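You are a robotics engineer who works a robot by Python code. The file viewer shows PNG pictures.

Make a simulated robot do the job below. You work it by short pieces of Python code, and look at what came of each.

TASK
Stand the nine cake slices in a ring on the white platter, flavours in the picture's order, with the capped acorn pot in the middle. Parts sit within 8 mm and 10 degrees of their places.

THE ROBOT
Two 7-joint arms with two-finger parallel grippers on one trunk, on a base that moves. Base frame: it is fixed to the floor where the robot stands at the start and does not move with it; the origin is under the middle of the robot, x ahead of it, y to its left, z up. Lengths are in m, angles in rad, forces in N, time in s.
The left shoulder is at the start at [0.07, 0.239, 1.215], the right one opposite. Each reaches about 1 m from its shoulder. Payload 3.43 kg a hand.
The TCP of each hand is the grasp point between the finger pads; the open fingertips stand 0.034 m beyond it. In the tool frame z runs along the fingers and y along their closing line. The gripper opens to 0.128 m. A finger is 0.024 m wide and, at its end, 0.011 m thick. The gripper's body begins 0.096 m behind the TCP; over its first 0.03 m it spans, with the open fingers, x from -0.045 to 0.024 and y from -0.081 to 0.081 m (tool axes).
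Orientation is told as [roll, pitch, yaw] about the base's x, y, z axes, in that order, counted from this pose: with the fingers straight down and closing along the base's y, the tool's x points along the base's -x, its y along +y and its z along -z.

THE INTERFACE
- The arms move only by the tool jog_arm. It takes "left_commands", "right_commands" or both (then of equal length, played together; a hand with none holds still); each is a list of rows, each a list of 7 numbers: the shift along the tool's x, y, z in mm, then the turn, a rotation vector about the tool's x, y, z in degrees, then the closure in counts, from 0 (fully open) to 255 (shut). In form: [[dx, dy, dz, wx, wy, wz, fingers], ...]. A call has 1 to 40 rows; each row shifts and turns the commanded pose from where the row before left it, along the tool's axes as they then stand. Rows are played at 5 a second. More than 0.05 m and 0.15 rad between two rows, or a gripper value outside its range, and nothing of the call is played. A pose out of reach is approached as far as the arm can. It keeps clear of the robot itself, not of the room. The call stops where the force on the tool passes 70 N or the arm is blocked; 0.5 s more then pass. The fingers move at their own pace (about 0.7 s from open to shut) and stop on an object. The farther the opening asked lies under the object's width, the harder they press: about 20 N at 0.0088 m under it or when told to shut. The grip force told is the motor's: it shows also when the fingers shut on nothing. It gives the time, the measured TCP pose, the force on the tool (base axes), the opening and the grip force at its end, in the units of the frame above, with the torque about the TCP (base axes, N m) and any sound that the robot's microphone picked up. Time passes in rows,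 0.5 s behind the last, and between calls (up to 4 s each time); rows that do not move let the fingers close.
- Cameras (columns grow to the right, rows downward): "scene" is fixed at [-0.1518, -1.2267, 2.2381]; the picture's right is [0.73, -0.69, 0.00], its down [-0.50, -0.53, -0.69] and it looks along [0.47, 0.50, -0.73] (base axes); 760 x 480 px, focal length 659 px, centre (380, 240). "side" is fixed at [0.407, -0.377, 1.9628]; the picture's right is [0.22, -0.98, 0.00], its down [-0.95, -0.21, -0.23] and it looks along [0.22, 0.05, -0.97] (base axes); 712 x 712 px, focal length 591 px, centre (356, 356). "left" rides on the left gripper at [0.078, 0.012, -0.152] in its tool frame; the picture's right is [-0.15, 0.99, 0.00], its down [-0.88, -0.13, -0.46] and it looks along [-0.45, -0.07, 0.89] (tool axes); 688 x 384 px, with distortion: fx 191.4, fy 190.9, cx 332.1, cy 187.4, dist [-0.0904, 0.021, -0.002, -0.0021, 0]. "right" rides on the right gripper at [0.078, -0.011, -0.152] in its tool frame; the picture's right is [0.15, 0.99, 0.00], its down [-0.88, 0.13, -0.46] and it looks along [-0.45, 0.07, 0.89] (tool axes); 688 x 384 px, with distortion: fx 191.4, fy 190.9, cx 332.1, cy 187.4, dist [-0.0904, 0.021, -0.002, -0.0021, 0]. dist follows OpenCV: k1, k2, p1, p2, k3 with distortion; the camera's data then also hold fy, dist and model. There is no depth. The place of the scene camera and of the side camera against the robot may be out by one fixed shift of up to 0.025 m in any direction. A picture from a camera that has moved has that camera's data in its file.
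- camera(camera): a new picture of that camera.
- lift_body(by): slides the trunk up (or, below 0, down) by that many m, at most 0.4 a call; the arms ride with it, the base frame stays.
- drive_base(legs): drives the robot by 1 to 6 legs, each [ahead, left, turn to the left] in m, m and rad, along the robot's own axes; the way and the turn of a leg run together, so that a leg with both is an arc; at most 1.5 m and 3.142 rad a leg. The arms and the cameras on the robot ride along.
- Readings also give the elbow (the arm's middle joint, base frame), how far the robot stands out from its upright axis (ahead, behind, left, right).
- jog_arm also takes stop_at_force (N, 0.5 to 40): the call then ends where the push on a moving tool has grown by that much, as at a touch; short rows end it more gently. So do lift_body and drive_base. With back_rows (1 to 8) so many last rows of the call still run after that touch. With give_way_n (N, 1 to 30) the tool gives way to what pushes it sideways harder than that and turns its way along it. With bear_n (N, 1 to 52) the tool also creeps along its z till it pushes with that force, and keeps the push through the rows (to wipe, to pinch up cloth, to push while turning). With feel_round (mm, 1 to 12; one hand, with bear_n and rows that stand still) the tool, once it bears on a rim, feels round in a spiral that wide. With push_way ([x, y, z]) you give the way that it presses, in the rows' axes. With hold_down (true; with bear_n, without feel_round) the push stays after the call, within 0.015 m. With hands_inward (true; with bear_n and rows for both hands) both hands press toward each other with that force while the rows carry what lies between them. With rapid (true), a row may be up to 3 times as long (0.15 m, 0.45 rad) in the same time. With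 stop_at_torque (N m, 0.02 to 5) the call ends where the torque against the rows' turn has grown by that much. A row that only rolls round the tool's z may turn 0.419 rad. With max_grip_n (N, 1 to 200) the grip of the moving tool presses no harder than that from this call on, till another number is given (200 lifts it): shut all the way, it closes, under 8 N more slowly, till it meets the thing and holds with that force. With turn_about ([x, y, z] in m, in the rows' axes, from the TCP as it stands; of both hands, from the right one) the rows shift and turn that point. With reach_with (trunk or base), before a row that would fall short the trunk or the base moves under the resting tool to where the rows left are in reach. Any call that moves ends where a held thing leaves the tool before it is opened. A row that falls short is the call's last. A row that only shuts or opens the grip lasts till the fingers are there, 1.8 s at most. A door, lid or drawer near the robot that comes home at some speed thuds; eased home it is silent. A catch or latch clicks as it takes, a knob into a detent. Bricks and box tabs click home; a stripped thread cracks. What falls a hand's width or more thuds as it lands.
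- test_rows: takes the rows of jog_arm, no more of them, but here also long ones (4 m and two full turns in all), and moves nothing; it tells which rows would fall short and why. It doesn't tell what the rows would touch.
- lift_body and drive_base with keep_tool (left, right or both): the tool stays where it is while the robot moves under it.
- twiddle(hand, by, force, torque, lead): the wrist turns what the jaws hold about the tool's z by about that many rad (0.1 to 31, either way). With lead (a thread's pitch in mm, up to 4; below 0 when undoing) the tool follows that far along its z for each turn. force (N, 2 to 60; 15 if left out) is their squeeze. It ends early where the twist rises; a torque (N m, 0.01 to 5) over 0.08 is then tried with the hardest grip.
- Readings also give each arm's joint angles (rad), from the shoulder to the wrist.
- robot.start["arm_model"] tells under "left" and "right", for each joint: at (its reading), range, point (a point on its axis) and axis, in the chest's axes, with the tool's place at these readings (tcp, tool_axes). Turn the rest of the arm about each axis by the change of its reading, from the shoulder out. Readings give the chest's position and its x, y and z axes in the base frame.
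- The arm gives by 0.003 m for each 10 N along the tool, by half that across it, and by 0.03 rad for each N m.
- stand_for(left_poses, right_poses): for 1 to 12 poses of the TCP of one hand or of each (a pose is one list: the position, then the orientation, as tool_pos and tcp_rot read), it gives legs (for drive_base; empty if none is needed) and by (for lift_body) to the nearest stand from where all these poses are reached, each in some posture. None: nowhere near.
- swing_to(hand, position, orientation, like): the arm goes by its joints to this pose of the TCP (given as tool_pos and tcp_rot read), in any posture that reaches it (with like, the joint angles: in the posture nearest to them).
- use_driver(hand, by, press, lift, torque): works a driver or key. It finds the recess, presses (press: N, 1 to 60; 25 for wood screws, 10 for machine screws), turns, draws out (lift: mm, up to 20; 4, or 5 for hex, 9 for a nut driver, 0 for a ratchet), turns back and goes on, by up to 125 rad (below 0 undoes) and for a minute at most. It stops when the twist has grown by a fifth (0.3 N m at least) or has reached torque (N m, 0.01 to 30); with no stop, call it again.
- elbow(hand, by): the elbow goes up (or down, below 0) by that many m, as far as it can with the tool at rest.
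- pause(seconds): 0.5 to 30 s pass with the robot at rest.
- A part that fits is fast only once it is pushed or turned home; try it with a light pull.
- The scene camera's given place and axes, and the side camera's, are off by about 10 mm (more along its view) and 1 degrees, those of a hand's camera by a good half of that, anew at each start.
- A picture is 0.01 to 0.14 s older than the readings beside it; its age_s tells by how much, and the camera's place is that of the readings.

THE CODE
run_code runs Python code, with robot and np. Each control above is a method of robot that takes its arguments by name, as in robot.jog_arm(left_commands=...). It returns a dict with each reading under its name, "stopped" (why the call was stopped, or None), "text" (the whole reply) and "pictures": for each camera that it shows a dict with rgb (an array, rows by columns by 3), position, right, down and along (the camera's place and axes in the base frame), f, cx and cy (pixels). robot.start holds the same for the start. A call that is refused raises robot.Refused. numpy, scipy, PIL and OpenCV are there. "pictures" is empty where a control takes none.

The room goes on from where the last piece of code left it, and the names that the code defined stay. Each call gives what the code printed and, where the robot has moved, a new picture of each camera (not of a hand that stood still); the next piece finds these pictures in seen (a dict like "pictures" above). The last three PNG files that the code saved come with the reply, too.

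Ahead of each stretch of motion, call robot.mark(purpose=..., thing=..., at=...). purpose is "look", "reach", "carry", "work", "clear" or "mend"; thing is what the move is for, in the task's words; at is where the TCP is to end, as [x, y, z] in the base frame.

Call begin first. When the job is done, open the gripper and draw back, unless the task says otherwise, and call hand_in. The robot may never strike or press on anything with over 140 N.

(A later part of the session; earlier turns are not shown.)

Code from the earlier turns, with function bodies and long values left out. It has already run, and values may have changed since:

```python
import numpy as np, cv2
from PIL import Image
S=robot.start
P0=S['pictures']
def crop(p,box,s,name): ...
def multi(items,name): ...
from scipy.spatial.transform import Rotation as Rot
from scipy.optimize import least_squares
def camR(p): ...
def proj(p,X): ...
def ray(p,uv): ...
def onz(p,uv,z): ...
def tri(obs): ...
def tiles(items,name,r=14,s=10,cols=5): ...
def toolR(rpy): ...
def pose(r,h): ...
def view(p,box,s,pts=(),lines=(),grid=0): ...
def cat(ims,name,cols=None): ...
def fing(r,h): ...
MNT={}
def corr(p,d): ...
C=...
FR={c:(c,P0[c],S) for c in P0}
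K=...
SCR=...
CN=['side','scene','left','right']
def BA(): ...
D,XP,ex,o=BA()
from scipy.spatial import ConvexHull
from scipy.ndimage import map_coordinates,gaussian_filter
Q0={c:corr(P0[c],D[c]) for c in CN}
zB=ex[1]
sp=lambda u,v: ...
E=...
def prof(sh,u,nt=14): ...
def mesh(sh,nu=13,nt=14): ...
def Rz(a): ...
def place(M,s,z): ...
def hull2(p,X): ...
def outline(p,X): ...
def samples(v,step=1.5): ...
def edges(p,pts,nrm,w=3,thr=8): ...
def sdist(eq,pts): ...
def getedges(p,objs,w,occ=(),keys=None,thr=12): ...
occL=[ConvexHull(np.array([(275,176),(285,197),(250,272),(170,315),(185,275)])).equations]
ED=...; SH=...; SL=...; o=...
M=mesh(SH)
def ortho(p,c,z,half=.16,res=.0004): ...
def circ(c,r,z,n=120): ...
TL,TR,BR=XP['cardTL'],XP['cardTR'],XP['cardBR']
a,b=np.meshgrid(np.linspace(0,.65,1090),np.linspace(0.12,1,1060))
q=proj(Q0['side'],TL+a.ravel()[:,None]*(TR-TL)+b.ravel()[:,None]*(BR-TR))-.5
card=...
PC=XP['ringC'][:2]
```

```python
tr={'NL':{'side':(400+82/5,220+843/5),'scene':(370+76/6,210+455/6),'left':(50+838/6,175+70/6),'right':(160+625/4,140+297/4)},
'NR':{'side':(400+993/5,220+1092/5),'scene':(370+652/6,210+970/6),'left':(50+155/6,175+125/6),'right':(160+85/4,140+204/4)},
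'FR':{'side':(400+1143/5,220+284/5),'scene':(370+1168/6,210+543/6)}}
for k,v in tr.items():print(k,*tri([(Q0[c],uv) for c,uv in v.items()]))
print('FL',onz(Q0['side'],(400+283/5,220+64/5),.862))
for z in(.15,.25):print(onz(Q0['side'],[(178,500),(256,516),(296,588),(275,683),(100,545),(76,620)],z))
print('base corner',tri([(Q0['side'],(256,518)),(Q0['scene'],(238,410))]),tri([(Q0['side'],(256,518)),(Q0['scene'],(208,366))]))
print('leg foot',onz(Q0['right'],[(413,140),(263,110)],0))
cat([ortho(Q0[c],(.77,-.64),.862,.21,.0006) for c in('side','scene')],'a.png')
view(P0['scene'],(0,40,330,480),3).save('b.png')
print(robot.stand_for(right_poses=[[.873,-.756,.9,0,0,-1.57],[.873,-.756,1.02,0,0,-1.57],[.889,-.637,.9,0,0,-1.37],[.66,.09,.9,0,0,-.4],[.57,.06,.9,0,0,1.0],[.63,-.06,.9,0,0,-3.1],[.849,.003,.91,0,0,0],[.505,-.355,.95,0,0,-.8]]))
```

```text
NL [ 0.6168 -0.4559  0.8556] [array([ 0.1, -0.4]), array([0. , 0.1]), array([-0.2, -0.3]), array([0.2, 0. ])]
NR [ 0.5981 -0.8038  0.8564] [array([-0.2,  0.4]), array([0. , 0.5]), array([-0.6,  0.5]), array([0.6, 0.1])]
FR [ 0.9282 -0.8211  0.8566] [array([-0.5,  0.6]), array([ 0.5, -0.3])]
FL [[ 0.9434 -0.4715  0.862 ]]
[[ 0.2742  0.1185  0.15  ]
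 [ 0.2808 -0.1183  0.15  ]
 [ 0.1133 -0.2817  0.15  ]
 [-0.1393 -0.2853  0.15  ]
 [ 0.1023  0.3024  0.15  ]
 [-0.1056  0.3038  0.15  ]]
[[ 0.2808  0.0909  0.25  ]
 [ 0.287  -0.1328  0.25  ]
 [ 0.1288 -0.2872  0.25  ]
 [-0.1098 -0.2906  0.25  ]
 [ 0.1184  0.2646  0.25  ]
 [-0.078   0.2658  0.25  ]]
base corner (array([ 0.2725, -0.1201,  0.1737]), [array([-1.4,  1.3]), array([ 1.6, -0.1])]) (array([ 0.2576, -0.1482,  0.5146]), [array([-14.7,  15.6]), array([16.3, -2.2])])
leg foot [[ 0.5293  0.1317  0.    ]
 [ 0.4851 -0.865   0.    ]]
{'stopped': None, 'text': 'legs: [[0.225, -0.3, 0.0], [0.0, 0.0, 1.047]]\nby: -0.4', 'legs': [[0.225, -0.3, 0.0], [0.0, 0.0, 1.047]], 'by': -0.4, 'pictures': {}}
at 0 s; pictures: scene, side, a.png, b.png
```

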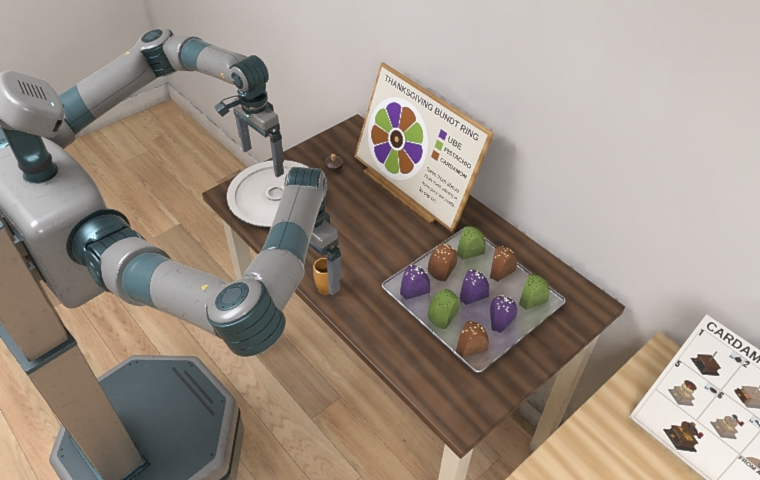

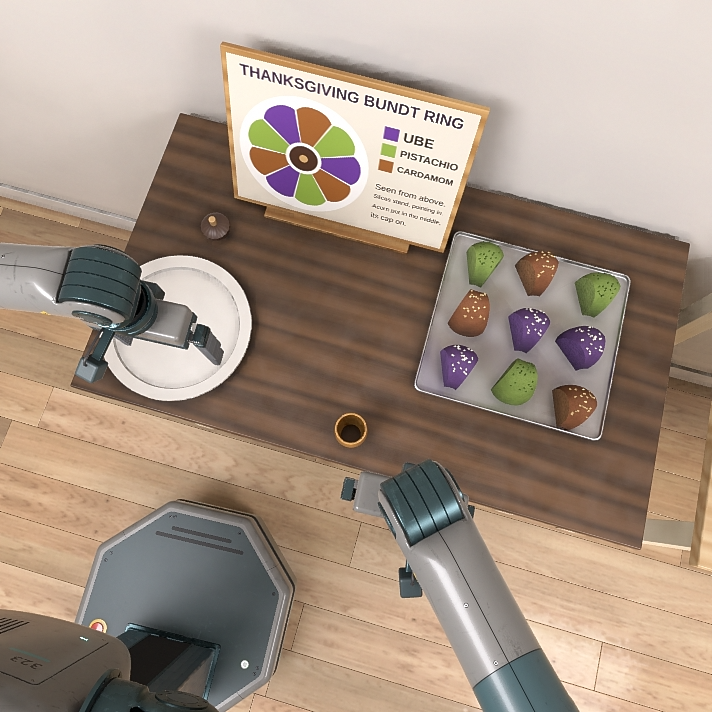

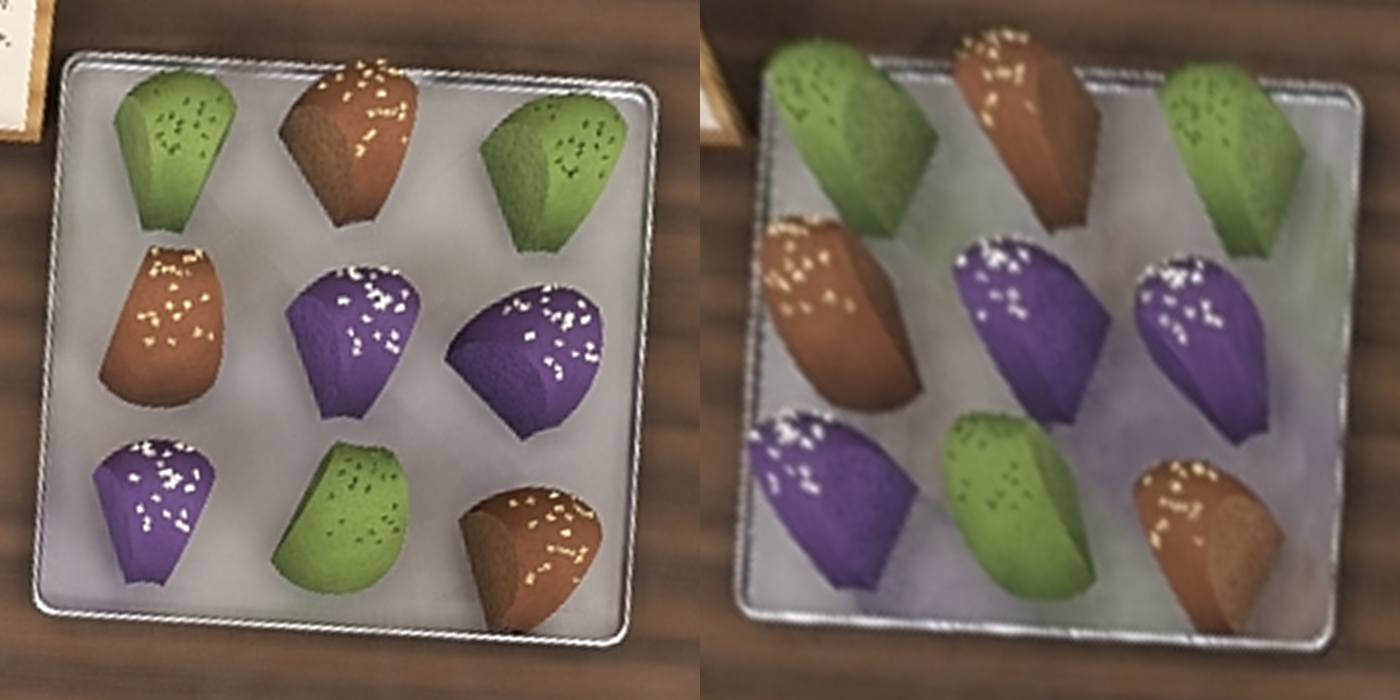

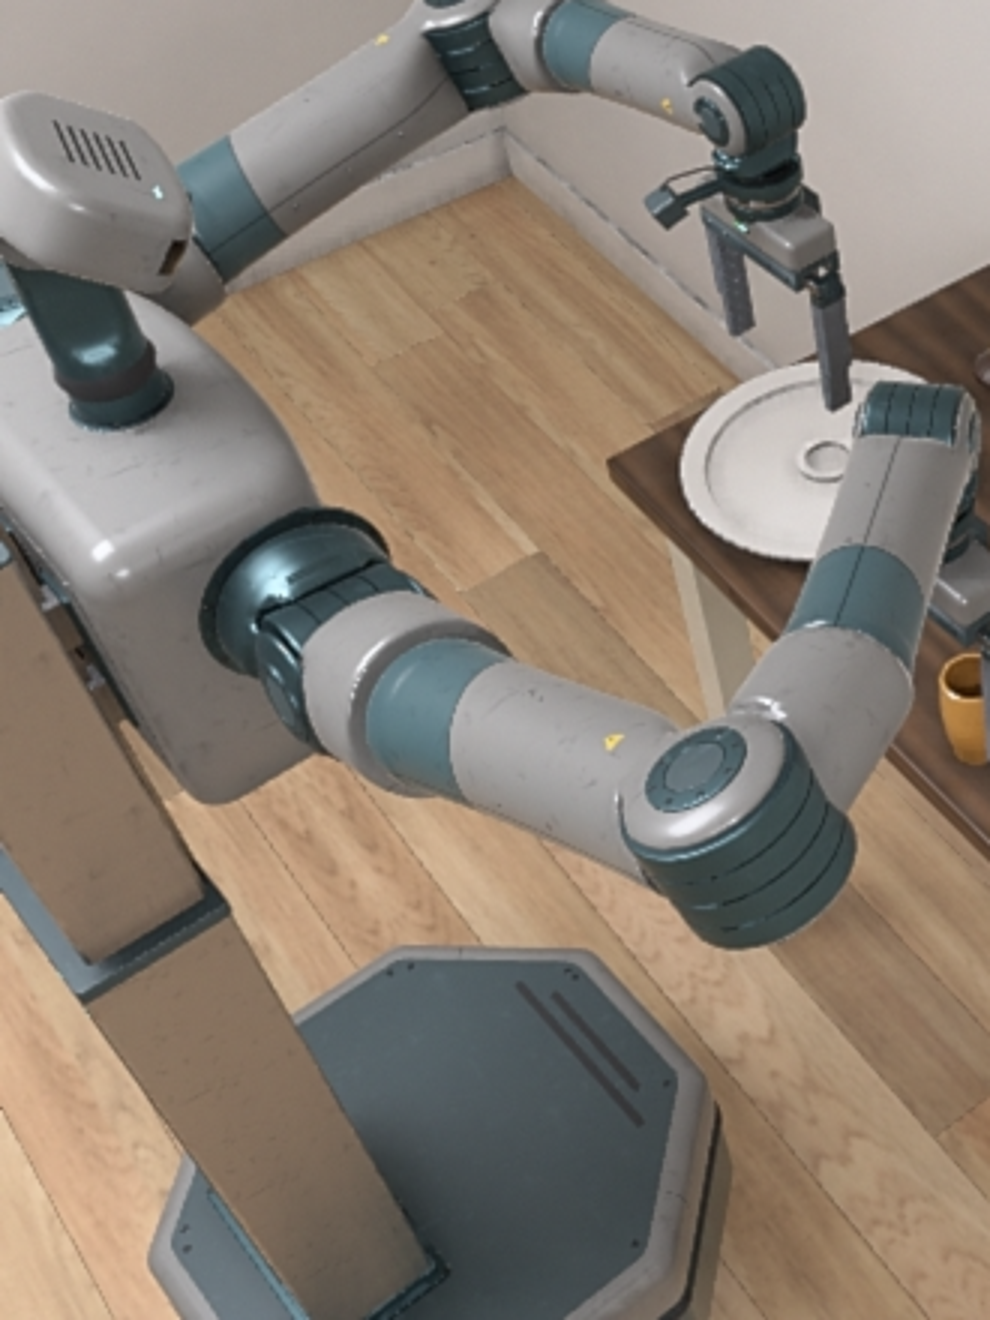

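```python
robot.mark(purpose="reach",thing="cake slices",at=[0.58,-0.65,1.115])
r=robot.drive_base(legs=[[0.18,-0.20,0.0]]);print(r['text']);print(r['pictures'].keys())
R1=r
```

```text
time_s: 2.4
left_tool_pos: [0.7304, -0.2738, 1.1206]
left_tcp_rot: [0.004, 0.004, -0.002]
left_wrist_force: [1.0, -0.4, 0.5]
left_torque: [0.0, -0.01, -0.01]
left_opening: 0.1281
left_gripper_force: 0.0
left_joint angles: [1.742, 0.119, -1.4, 1.597, -1.395, 1.756, -1.634]
left_elbow: [0.6721, 0.0579, 1.292]
right_tool_pos: [0.582, -0.6527, 1.1127]
right_tcp_rot: [0.002, 0.004, -0.002]
right_wrist_force: [0.1, -0.1, 0.1]
right_torque: [0.02, 0.02, -0.03]
right_opening: 0.128
right_gripper_force: 0.0
right_joint angles: [-0.099, 1.936, 0.264, 2.204, -1.187, 1.478, -2.461]
right_elbow: [0.2981, -0.836, 1.3699]
trunk travel left (down, up): [-0.695, 0.245]
robot x, y, heading: [0.1803, -0.2019, -0.007]
stands out: [0.599, 0.299, 0.319, 0.726]
chest position: [0.1851, -0.2041, 1.2147]
chest axes: [[1.0, 0.0, -0.0042], [0.0, 1.0, 0.0028], [0.0042, -0.0028, 1.0]]
dict_keys([])
at 2 s; pictures: scene, right, left, side
```

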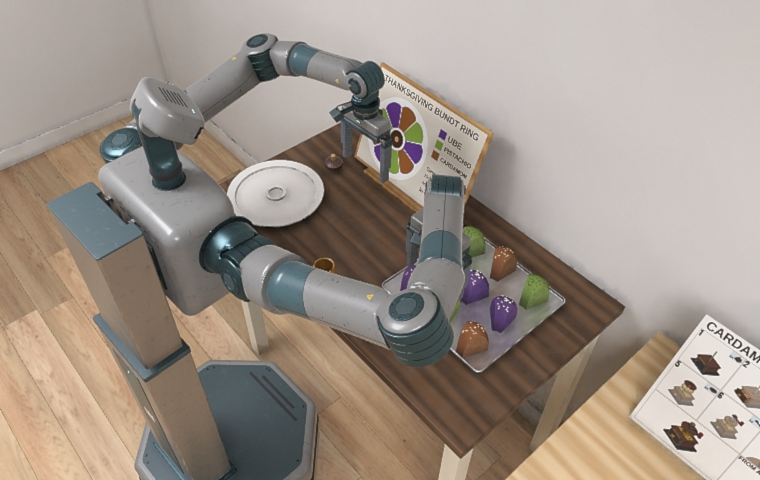

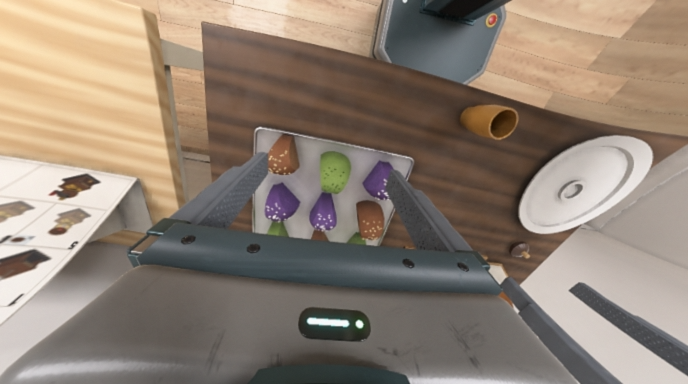

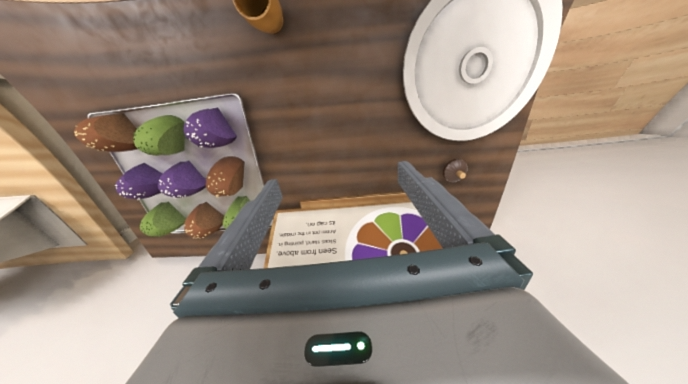

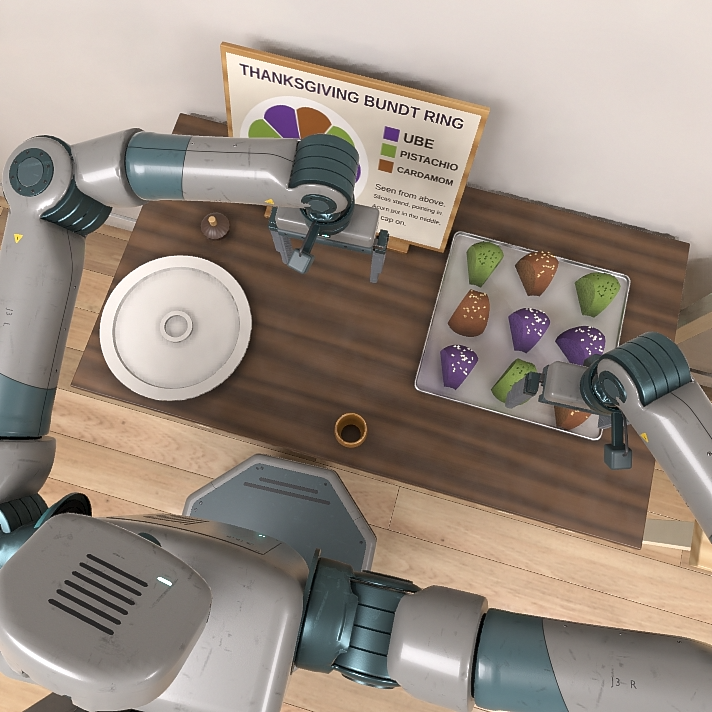

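```python
P1={k:dict(v) for k,v in seen.items()}
for h in('left','right'):
    t,R=pose(R1,h);p=P1[h];print(R.T@(p['position']-t),Rot.from_matrix(MNT[h][1].T@R.T@camR(p)).as_rotvec())
Q1={c:corr(P1[c],D[c]) for c in CN}
def lines(q):
    return [outline(q,place(M,s,zB)) for s in SL.values()]+[proj(q,circ(PC,rr,.862)) for rr in(.146,.12,.031,.022)]+[proj(q,circ(XP['potTop'],.0275,.941)),proj(q,circ(XP['capTop'],.007,.8917))]
view(Q1['right'],(230,80,670,280),3.5,lines=lines(Q1['right'])).save('a.png')
view(Q1['left'],(60,0,580,260),3,lines=lines(Q1['left'])).save('b.png')
cat([view(Q1['side'],(260,210,400,300),7,lines=[proj(Q1['side'],l) for l in fing(R1,'left')]),view(Q1['side'],(490,350,560,430),7,lines=[proj(Q1['side'],l) for l in fing(R1,'right')]),view(Q1['scene'],(320,120,440,200),7,lines=[proj(Q1['scene'],l) for l in fing(R1,'left')]),view(Q1['scene'],(390,220,470,300),7,lines=[proj(Q1['scene'],l) for l in fing(R1,'right')])],'c.png',2)
```

```text
[ 0.0781  0.0134 -0.1539] [ 0.0007 -0.001   0.0003]
[ 0.0767 -0.0107 -0.1538] [-0.0008 -0.0002 -0.0011]
at 2 s; pictures: a.png, b.png, c.png
```

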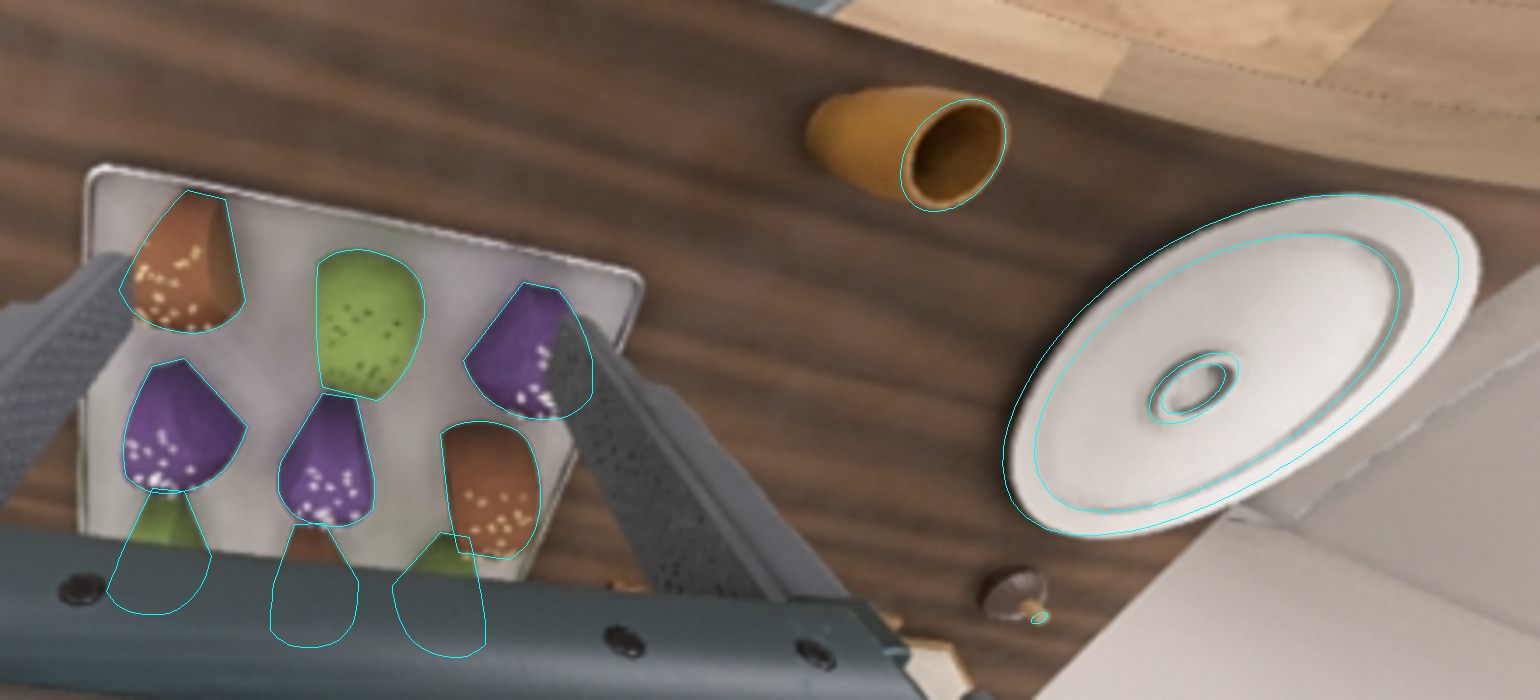

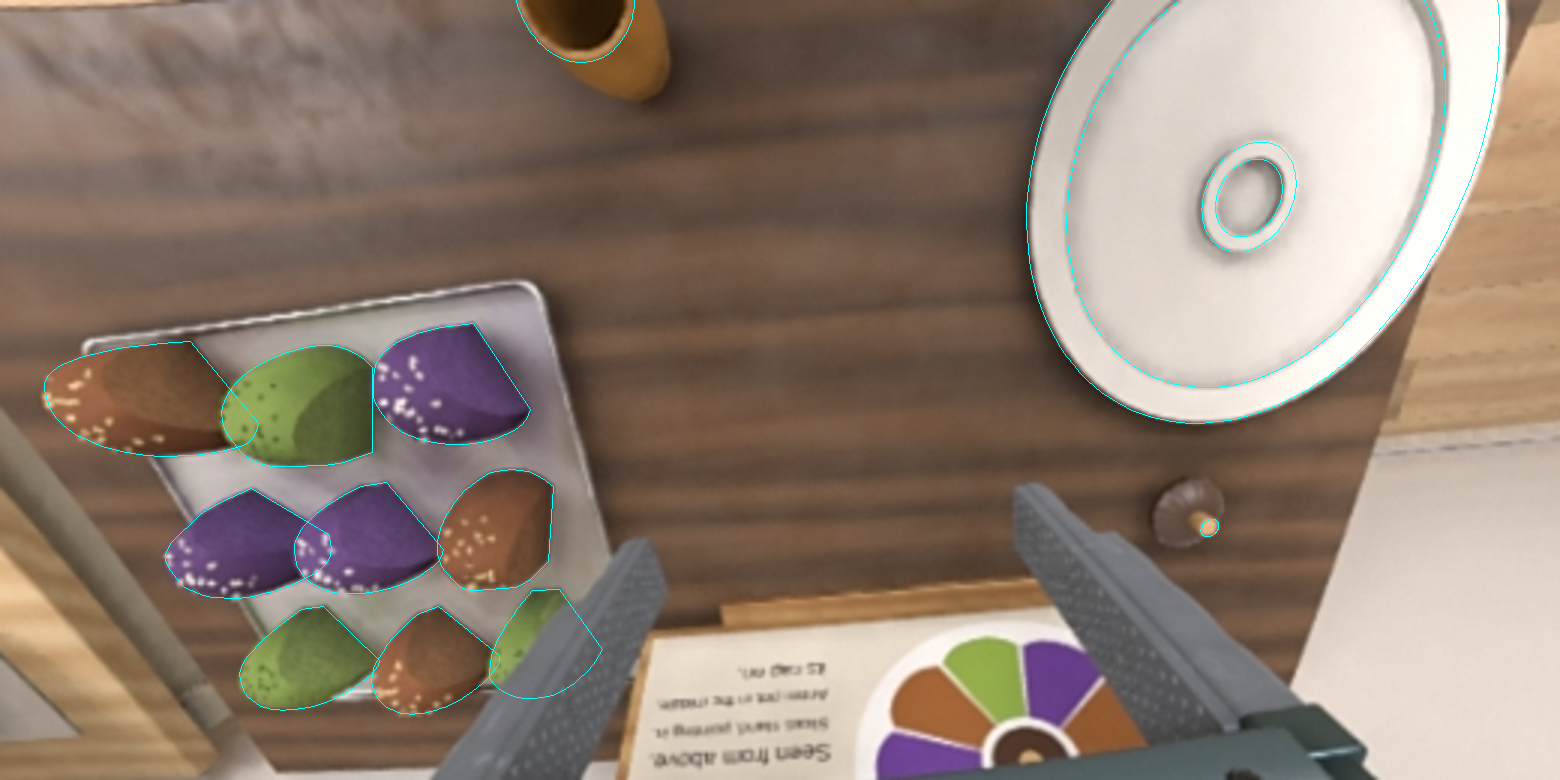

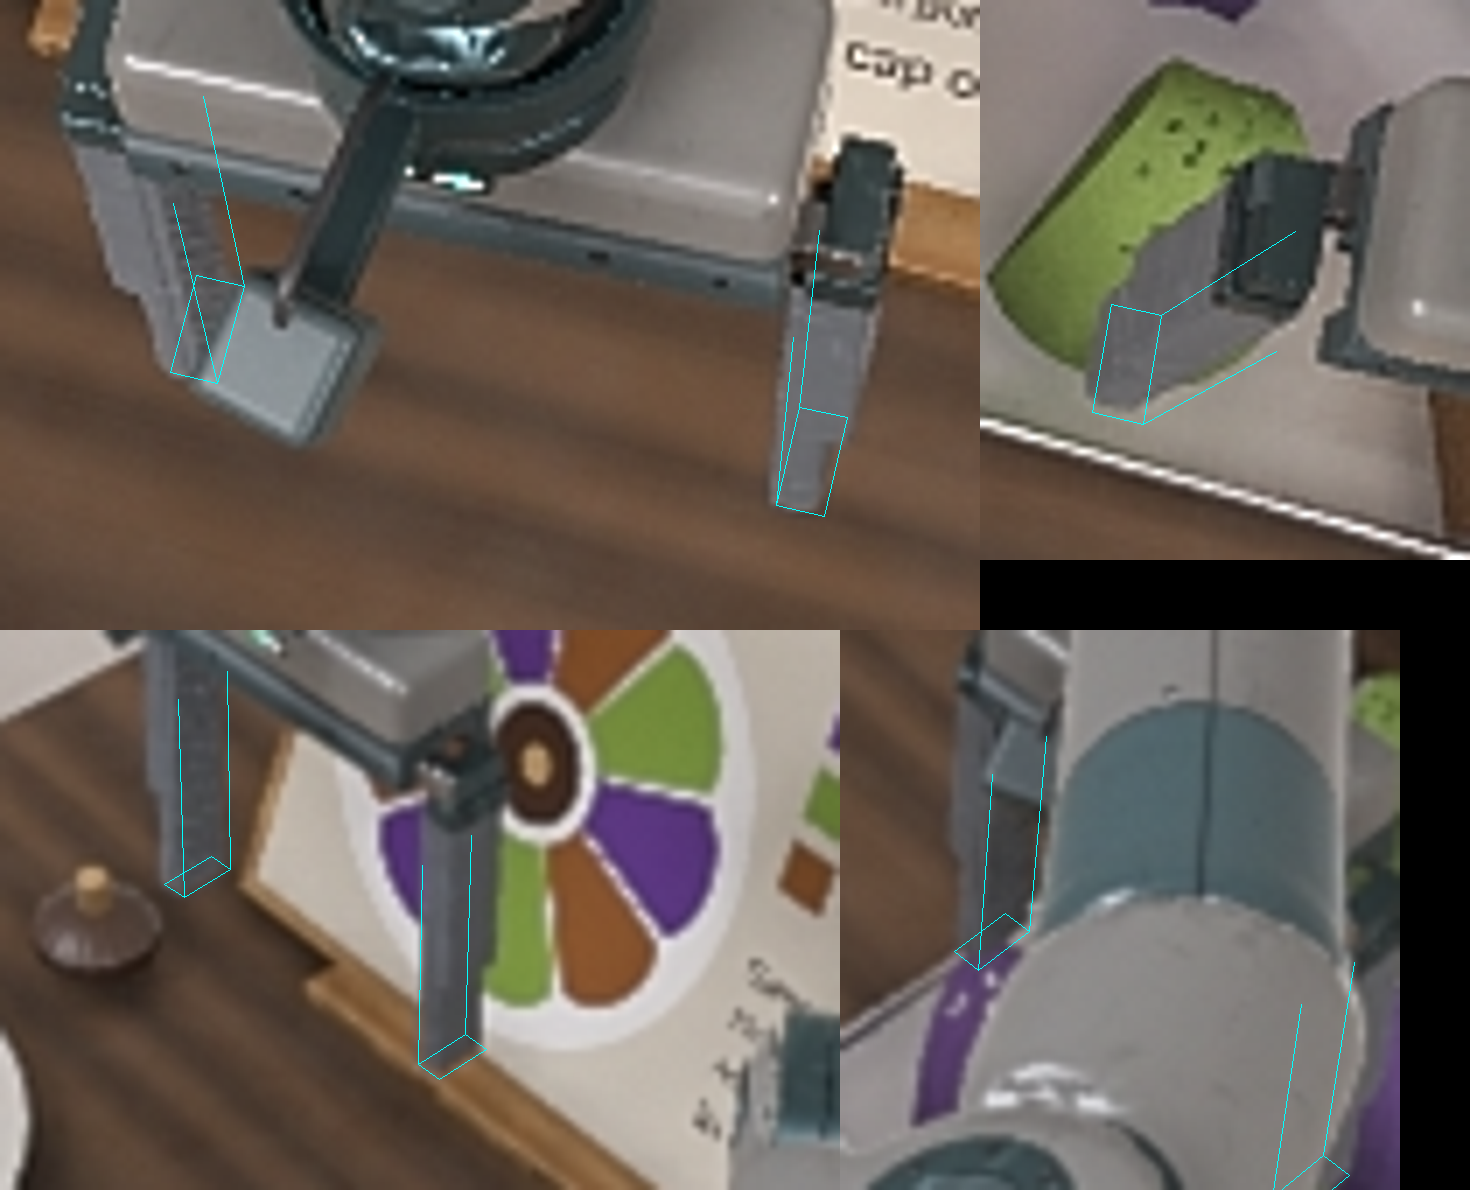

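```python
def toolcam(h,q,r):
    t,R=pose(r,h);o=dict(q);o['position']=R.T@(q['position']-t);o['right'],o['down'],o['along']=(R.T@camR(q)).T;return o
TC={h:toolcam(h,Q0[h],S) for h in('left','right')}
def onx(p,uv,x):
    d=ray(p,uv);return p['position']+d*((x-p['position'][0])/d[:,0])[:,None]
print(onx(TC['left'],np.array([(952,88),(985,86),(1060,152),(1088,153),(1190,235),(1335,378),(1240,405)])/4+[160,140],.012)*1000)
print(onx(TC['left'],np.array([(468,155),(440,160),(375,243),(350,247),(260,355),(150,510),(240,520)])/4+[160,140],.012)*1000)
cat([view(P1['scene'],(220,150,335,235),8),view(P1['side'],(90,245,260,410),4)],'a.png')
cat([view(P1['right'],(505,125,665,270),7)],'b.png')
cat([view(P1['left'],(395,0,570,195),6)],'c.png')
```

```text
[[ 12.      64.0319  33.5812]
 [ 12.      72.0458  32.01  ]
 [ 12.      73.5497  -9.4878]
 [ 12.      78.5157 -11.5495]
 [ 12.      80.4234 -45.3291]
 [ 12.      79.0989 -81.0727]
 [ 12.      65.2326 -83.1674]]
[[ 12.     -63.0046  32.1691]
 [ 12.     -70.5237  31.3647]
 [ 12.     -72.4239 -10.9481]
 [ 12.     -78.0625 -11.3623]
 [ 12.     -80.0455 -47.81  ]
 [ 12.     -78.9717 -81.987 ]
 [ 12.     -63.5569 -84.7328]]
at 2 s; pictures: a.png, b.png, c.png
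```

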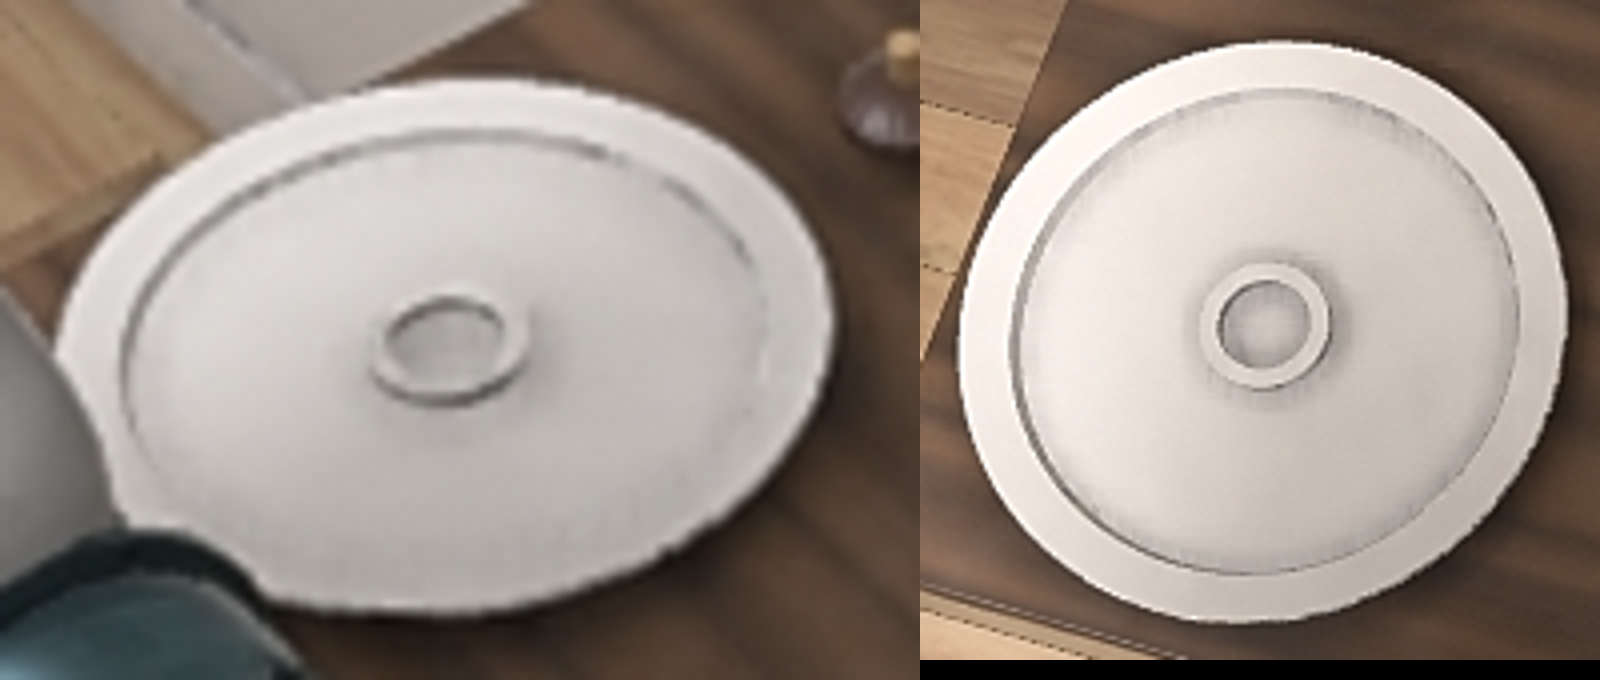

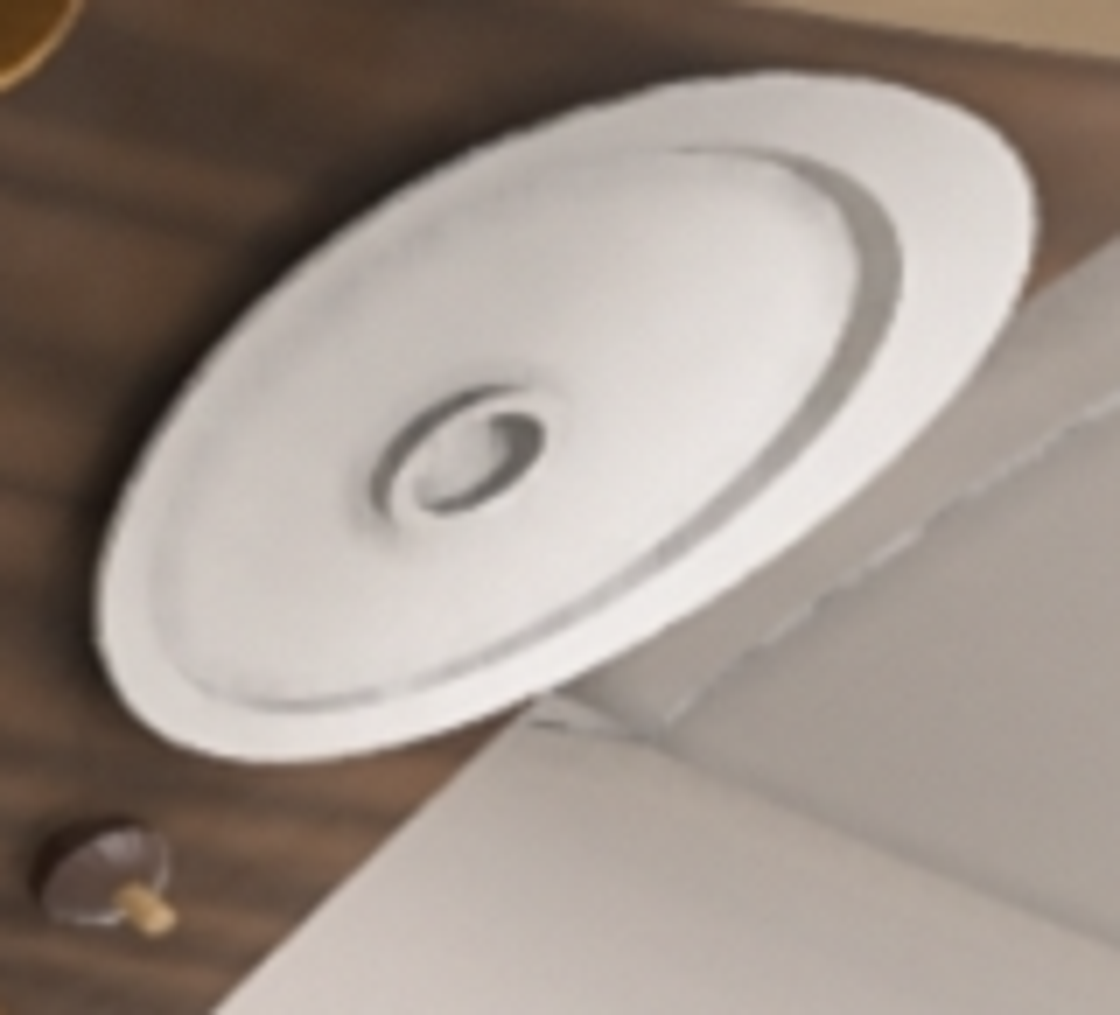

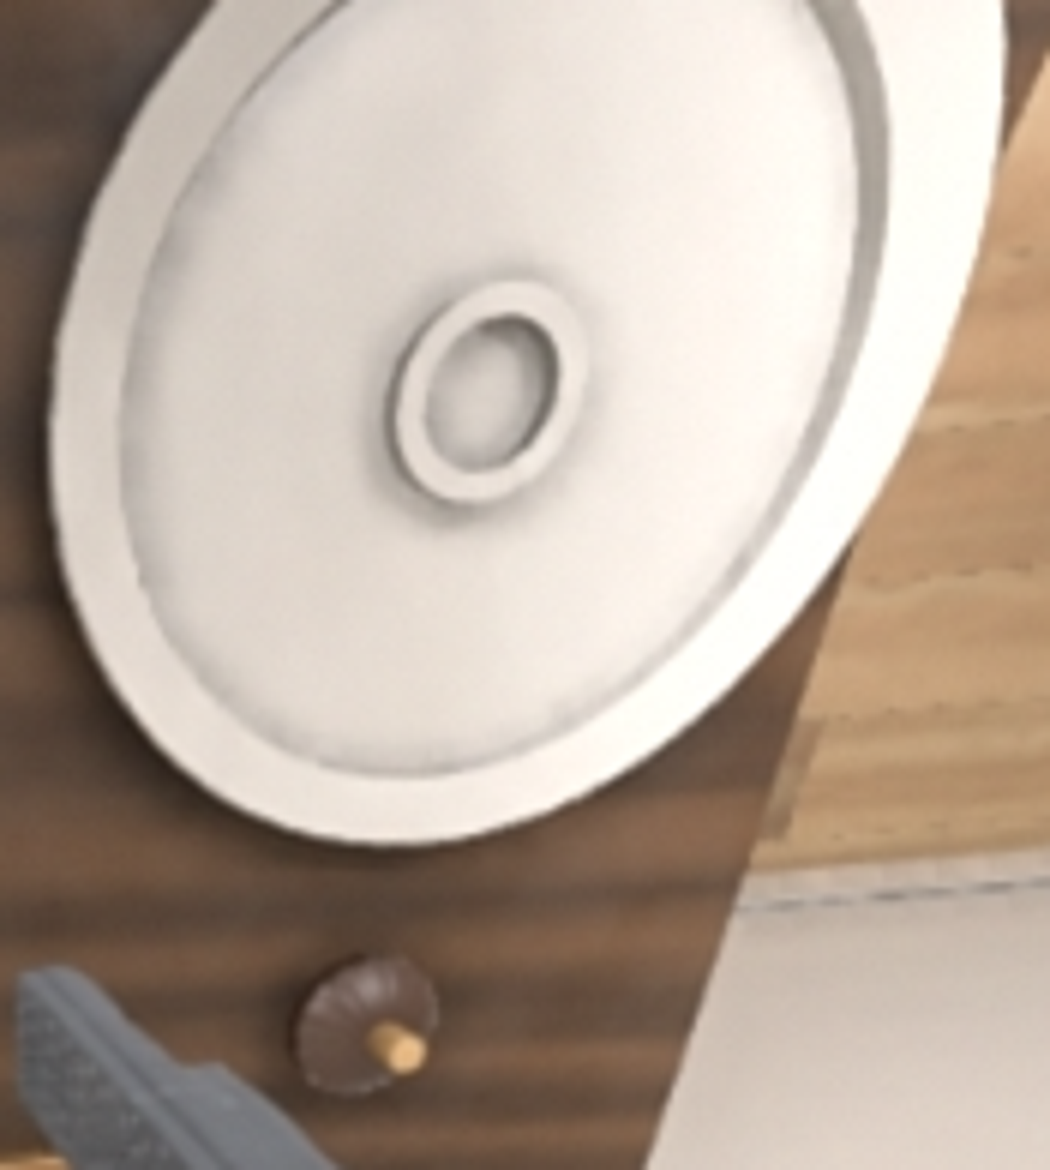

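```python
import time
BODY={'right':[(0,384),(0,375),(135,265),(126,250),(165,217),(200,222),(480,250),(500,295),(570,384)],'left':[(125,384),(178,318),(168,306),(190,266),(225,268),(480,238),(500,233),(534,275),(528,292),(610,384)]}
def handocc(h,op,m=.001):
    o=[ConvexHull(np.array(BODY[h],float)).equations];w=op/2
    for s in(-1,1):
        q=np.array([[x,s*y,z] for x in(-.013,.013) for y,z in((w-m,.035),(w+.010,.035),(w+.017,-.012),(w+.018,-.09),(w-m,-.09))])
        o.append(hull2(TC[h],q)[1])
    return o
PL=np.array([PC[0],PC[1],.872,.144])          # platter: centre, rim top z, rim radius
POT=np.array([.5053,-.3547,.847,.941,.018,.026,.029,.029,.027])
PF=np.array([0,.25,.5,.75,1.])
from scipy.interpolate import CubicSpline
def potmesh(p):
    f=np.linspace(0,1,9);rr=CubicSpline(PF,p[4:9])(f);return np.vstack([circ(p[:2],a,p[2]+b*(p[3]-p[2]),37)[:-1] for a,b in zip(rr,f)])
def plmesh(p):return circ(p[:2],p[3],p[2],121)[:-1]
F={}
def addframe(n,c,p,r,keys,occ=None):
    F[n]=dict(c=c,p=p,r=r,keys=list(keys),occ=(handocc(c,r[c+'_opening']) if c in BODY else [])+(occ or []))
addframe('side','side',P0['side'],S,list(SL)+['pot']);addframe('scene','scene',P0['scene'],S,list(SL))
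addframe('left','left',P0['left'],S,list(SL)+['pot','pl']);addframe('right','right',P0['right'],S,['U1','P3','pot','pl'])
addframe('side1','side',P1['side'],R1,['pl']);addframe('scene1','scene',P1['scene'],R1,['pl'],[ConvexHull([(220,185),(232,200),(255,222),(220,235)]).equations])
addframe('left1','left',P1['left'],R1,list(SL)+['pot','pl']);addframe('right1','right',P1['right'],R1,list(SL)+['pot','pl'])
C={k:v for k,v in C.items() if k[:2]!='B_'}
C['capTop'].update(left1=(395+405/6,1053/6),right1=(505+158/7,125+918/7))
C['ringC'].update(side1=(90+345/4,245+325/4),left1=(395+492/6,393/6),right1=(505+479/7,125+463/7))
K=[(f,h,(q[0],np.sign(q[1])*min(abs(q[1]),.072),.033),uv) for f,h,q,uv in K]
def objsof(SL,M,zB,PL,POT):
    o={k:place(M,s,zB) for k,s in SL.items()};o['pl']=plmesh(PL);o['pot']=potmesh(POT);return o
def getedges2(p,objs,keys,w,occ,thr=12,step=1.5):
    ob={k:X for k,X in objs.items() if (((X-p['position'])@camR(p))[:,2]>.01).all()}
    H={k:hull2(p,X) for k,X in ob.items()};dist={k:np.linalg.norm(X.mean(0)-p['position']) for k,X in ob.items()};dist['pl']=9;out={}
    for k in keys:
        if k not in H:continue
        if np.ptp(H[k][0],axis=0).max()>1500:continue
        pts,n=samples(H[k][0],step);e,ok=edges(p,pts,n,w,thr)
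        for j in H:
            if j!=k and dist[j]<dist[k]: ok&=sdist(H[j][1],pts)>w
        for eq in occ: ok&=sdist(eq,pts)>w+1
        if ok.sum()>4:out[k]=(e[ok],n[ok])
    return out
def support(p,X,n):return (proj(p,X)@n.T).argmax(0)
FD={};BI={c:0. for c in CN};zT=ex[0];XS=ex[2:]
def GBA(w,nfev=8):
    global D,SL,zB,zT,PL,POT,SH,M,XS,BI,XP,TC
    hf=[f for f in F if F[f]['c'] in BODY]
    for f in hf:FD.setdefault(f,np.zeros(6))
    def cams(D,FD):return {f:corr(v['p'],D[v['c']]+FD.get(f,0)) for f,v in F.items()}
    Q=cams(D,FD);ob=objsof(SL,M,zB,PL,POT)
    for f,v in F.items():
        v['ed']=getedges2(Q[f],{k:X for k,X in ob.items() if k not in v.get('gone',())},v['keys'],w,v['occ']);v['ix']={k:support(Q[f],ob[k],n) for k,(e,n) in v['ed'].items()}
    names=list(C);parts=[('D',np.array([D[c] for c in CN])),('FD',np.array([FD[f] for f in hf])),('SL',np.array(list(SL.values()))),('z',np.array([zB,zT])),('PL',PL),('POT',POT),('SH',SH),('XS',XS),('BI',np.array([BI[c] for c in CN])),('X',np.array([XP[k] for k in names]))]
    def un(x):
        o={};i=0
        for k,a in parts:o[k]=x[i:i+a.size].reshape(a.shape);i+=a.size
        return o
    def res(x):
        u=un(x);Dd=dict(zip(CN,u['D']));Q=cams(Dd,dict(zip(hf,u['FD'])));ob=objsof(dict(zip(SL,u['SL'])),mesh(u['SH']),u['z'][0],u['PL'],u['POT']);r=[]
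        for f,v in F.items():
            if v['ed']:
                X=np.vstack([ob[k][v['ix'][k]] for k in v['ed']]);e=np.vstack([a[0] for a in v['ed'].values()]);n=np.vstack([a[1] for a in v['ed'].values()])
                r.append((((e-proj(Q[f],X))*n).sum(1)-u['BI'][CN.index(v['c'])])/1.0)
            ii=[i for i,k in enumerate(names) if f in C[k]]
            if ii:r.append(np.ravel(proj(Q[f],u['X'][ii])-[C[names[i]][f] for i in ii])/.5)
        r.append([(Xi[2]-u['z'][1])/.0005 for k,Xi in zip(names,u['X']) if k[:2]=='T_'])
        r.append([(u['z'][0]-u['z'][1]-.003)/.002,(u['POT'][2]-u['z'][1])/.0003]);r.append((u['X'][names.index('ringC')][:2]-u['PL'][:2])/.0003)
        for (f,h,q,uv),Xw in zip(K,KW):r.append((proj(Q[f],Xw)[0]-uv)/.8 if f[0]=='s' else (proj(corr(F[f]['p'],Dd[F[f]['c']]),Xw)[0]-uv)/.8)
        s=u['XS']
        for h in SCR:
            t,R=SP[h];q=np.array([[s[0],-s[1],s[2]],[s[3],-s[4],s[5]],[s[3],s[4],s[5]],[s[0],s[1],s[2]]]);r.append(np.ravel(proj(corr(F[h]['p'],Dd[h]),t+q@R.T)-SCR[h])/3)
        for c in CN:r+=[Dd[c][:3]/(.018 if c[0]=='s' else .006),Dd[c][3:]/(.015 if c[0]=='s' else .009)]
        r+=[np.ravel(u['FD']/([.0006]*3+[.0012]*3)),u['BI']/.1,(u['SH'][6:]-SH[6:])/.3]
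        return np.concatenate(r)
    SP={h:pose(S,h) for h in SCR};KW=[pose(F[f]['r'],h)[0]+pose(F[f]['r'],h)[1]@q for f,h,q,uv in K]
    o=least_squares(res,np.concatenate([a.ravel() for k,a in parts]),loss='soft_l1',f_scale=.7,x_scale='jac',max_nfev=nfev);u=un(o.x)
    D=dict(zip(CN,u['D']));FD.update(zip(hf,u['FD']));SL=dict(zip(SL,u['SL']));zB,zT=u['z'];PL,POT,SH,XS=u['PL'],u['POT'],u['SH'],u['XS'];BI=dict(zip(CN,u['BI']));XP=dict(zip(names,u['X']));M=mesh(SH)
    TC={h:toolcam(h,corr(P0[h],D[h]),S) for h in BODY}
    return cams(D,FD),o
t0=time.time()
for w in(3.5,2,1.5):QQ,o=GBA(w)
def report():
    print('D',D,'\nFD',FD,'\nzB,zT',zB,zT,'PL',PL,'\nPOT',POT,'\nSH',SH,BI);print({k:XP[k] for k in('capTop','ringC','potTop')});print(SL)
report();print(time.time()-t0,np.median(abs(o.fun)))
PC=PL[:2]
def onr(p,uv,R):
    d=ray(p,uv)[0];a=p['position'][:2]-PC;A=d[:2]@d[:2];B=a@d[:2];t=(-B+np.sqrt(B*B-A*(a@a-R*R)))/A;return (p['position']+t*d)[2]
for R_ in(.118,.12,.122):print(R_,[round(onr(QQ['right1'],(505+u/7,125+v/7),R_),4) for u,v in((902,280),(858,280))],[round(onr(QQ['left1'],(395+u/6,v/6),R_),4) for u,v in((890,160),(857,190))],[round(onr(QQ['side1'],(90+u/4,245+v/4),R_),4) for u,v in((89,350),(99,350))])
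for z in(.858,.862,.866):print(z,np.linalg.norm(onz(QQ['side1'],[(90+599/4,245+320/4),(90+340/4,245+574/4)],z)[:,:2]-PC,axis=1),np.linalg.norm(onz(QQ['left1'],[(395+121/6,440/6)],z)[:,:2]-PC,axis=1))
```

```text
D {'side': array([-0.0019,  0.0145,  0.0009,  0.0027,  0.0093, -0.004 ]), 'scene': array([-0.0106,  0.0043, -0.0077, -0.0199,  0.0183,  0.0042]), 'left': array([-0.0045, -0.0078, -0.0021,  0.0031, -0.0079, -0.0019]), 'right': array([ 0.0026,  0.0027, -0.0015,  0.0063, -0.0002,  0.0027])} 
FD {'left': array([ 0.0005, -0.0009,  0.0003,  0.0004, -0.0001, -0.0001]), 'right': array([ 0.001 ,  0.0001, -0.0002,  0.0002,  0.0008, -0.0001]), 'left1': array([-0.0002,  0.0001, -0.0005, -0.0002,  0.0002,  0.    ]), 'right1': array([ 0.0001,  0.0002, -0.    , -0.0002, -0.0003,  0.0002])} 
zB,zT 0.8522311284947724 0.8485656161370086 PL [0.6304 0.0178 0.8668 0.1451] 
POT [ 0.5038 -0.3551  0.8486  0.9431  0.0207  0.0251  0.0286  0.0279  0.0236] 
SH [0.035  0.1024 0.1127 0.0775 0.0835 0.3486 0.8637 0.6683 1.1998 0.867  0.4884 2.6543] {'side': np.float64(-0.018975523728737103), 'scene': np.float64(0.06193970379960699), 'left': np.float64(0.010795788093730102), 'right': np.float64(0.09238820392205975)}
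{'capTop': array([0.8498, 0.003 , 0.8894]), 'ringC': array([0.6303, 0.0179, 0.8639]), 'potTop': array([ 0.504 , -0.3548,  0.943 ])}
{'P1': array([ 0.8123, -0.5284, -0.0808]), 'C1': array([ 0.8173, -0.6543,  0.2028]), 'P2': array([ 0.7991, -0.7583, -0.0029]), 'C2': array([ 0.8505, -0.5321,  3.0817]), 'U2': array([ 0.6984, -0.6395, -0.0059]), 'U3': array([ 0.6921, -0.7732,  0.4144]), 'U1': array([ 0.5979, -0.518 , -0.0474]), 'P3': array([ 0.7366, -0.6433,  3.0103]), 'C3': array([ 0.57  , -0.7358, -0.1056])}
9.239172220230103 0.14302661776668965
0.118 [np.float64(0.8664), np.float64(0.8581)] [np.float64(0.8671), np.float64(0.8579)] [np.float64(0.8744), np.float64(0.862)]
0.12 [np.float64(0.8648), np.float64(0.8565)] [np.float64(0.865), np.float64(0.8558)] [np.float64(0.8692), np.float64(0.8568)]
0.122 [np.float64(0.8633), np.float64(0.8549)] [np.float64(0.8629), np.float64(0.8536)] [np.float64(0.8639), np.float64(0.8516)]
0.858 [0.1206 0.1201] [0.119]
0.862 [0.1213 0.1209] [0.1205]
0.866 [0.122  0.1217] [0.1221]
at 2 s; pictures: none, as the robot has not moved
```

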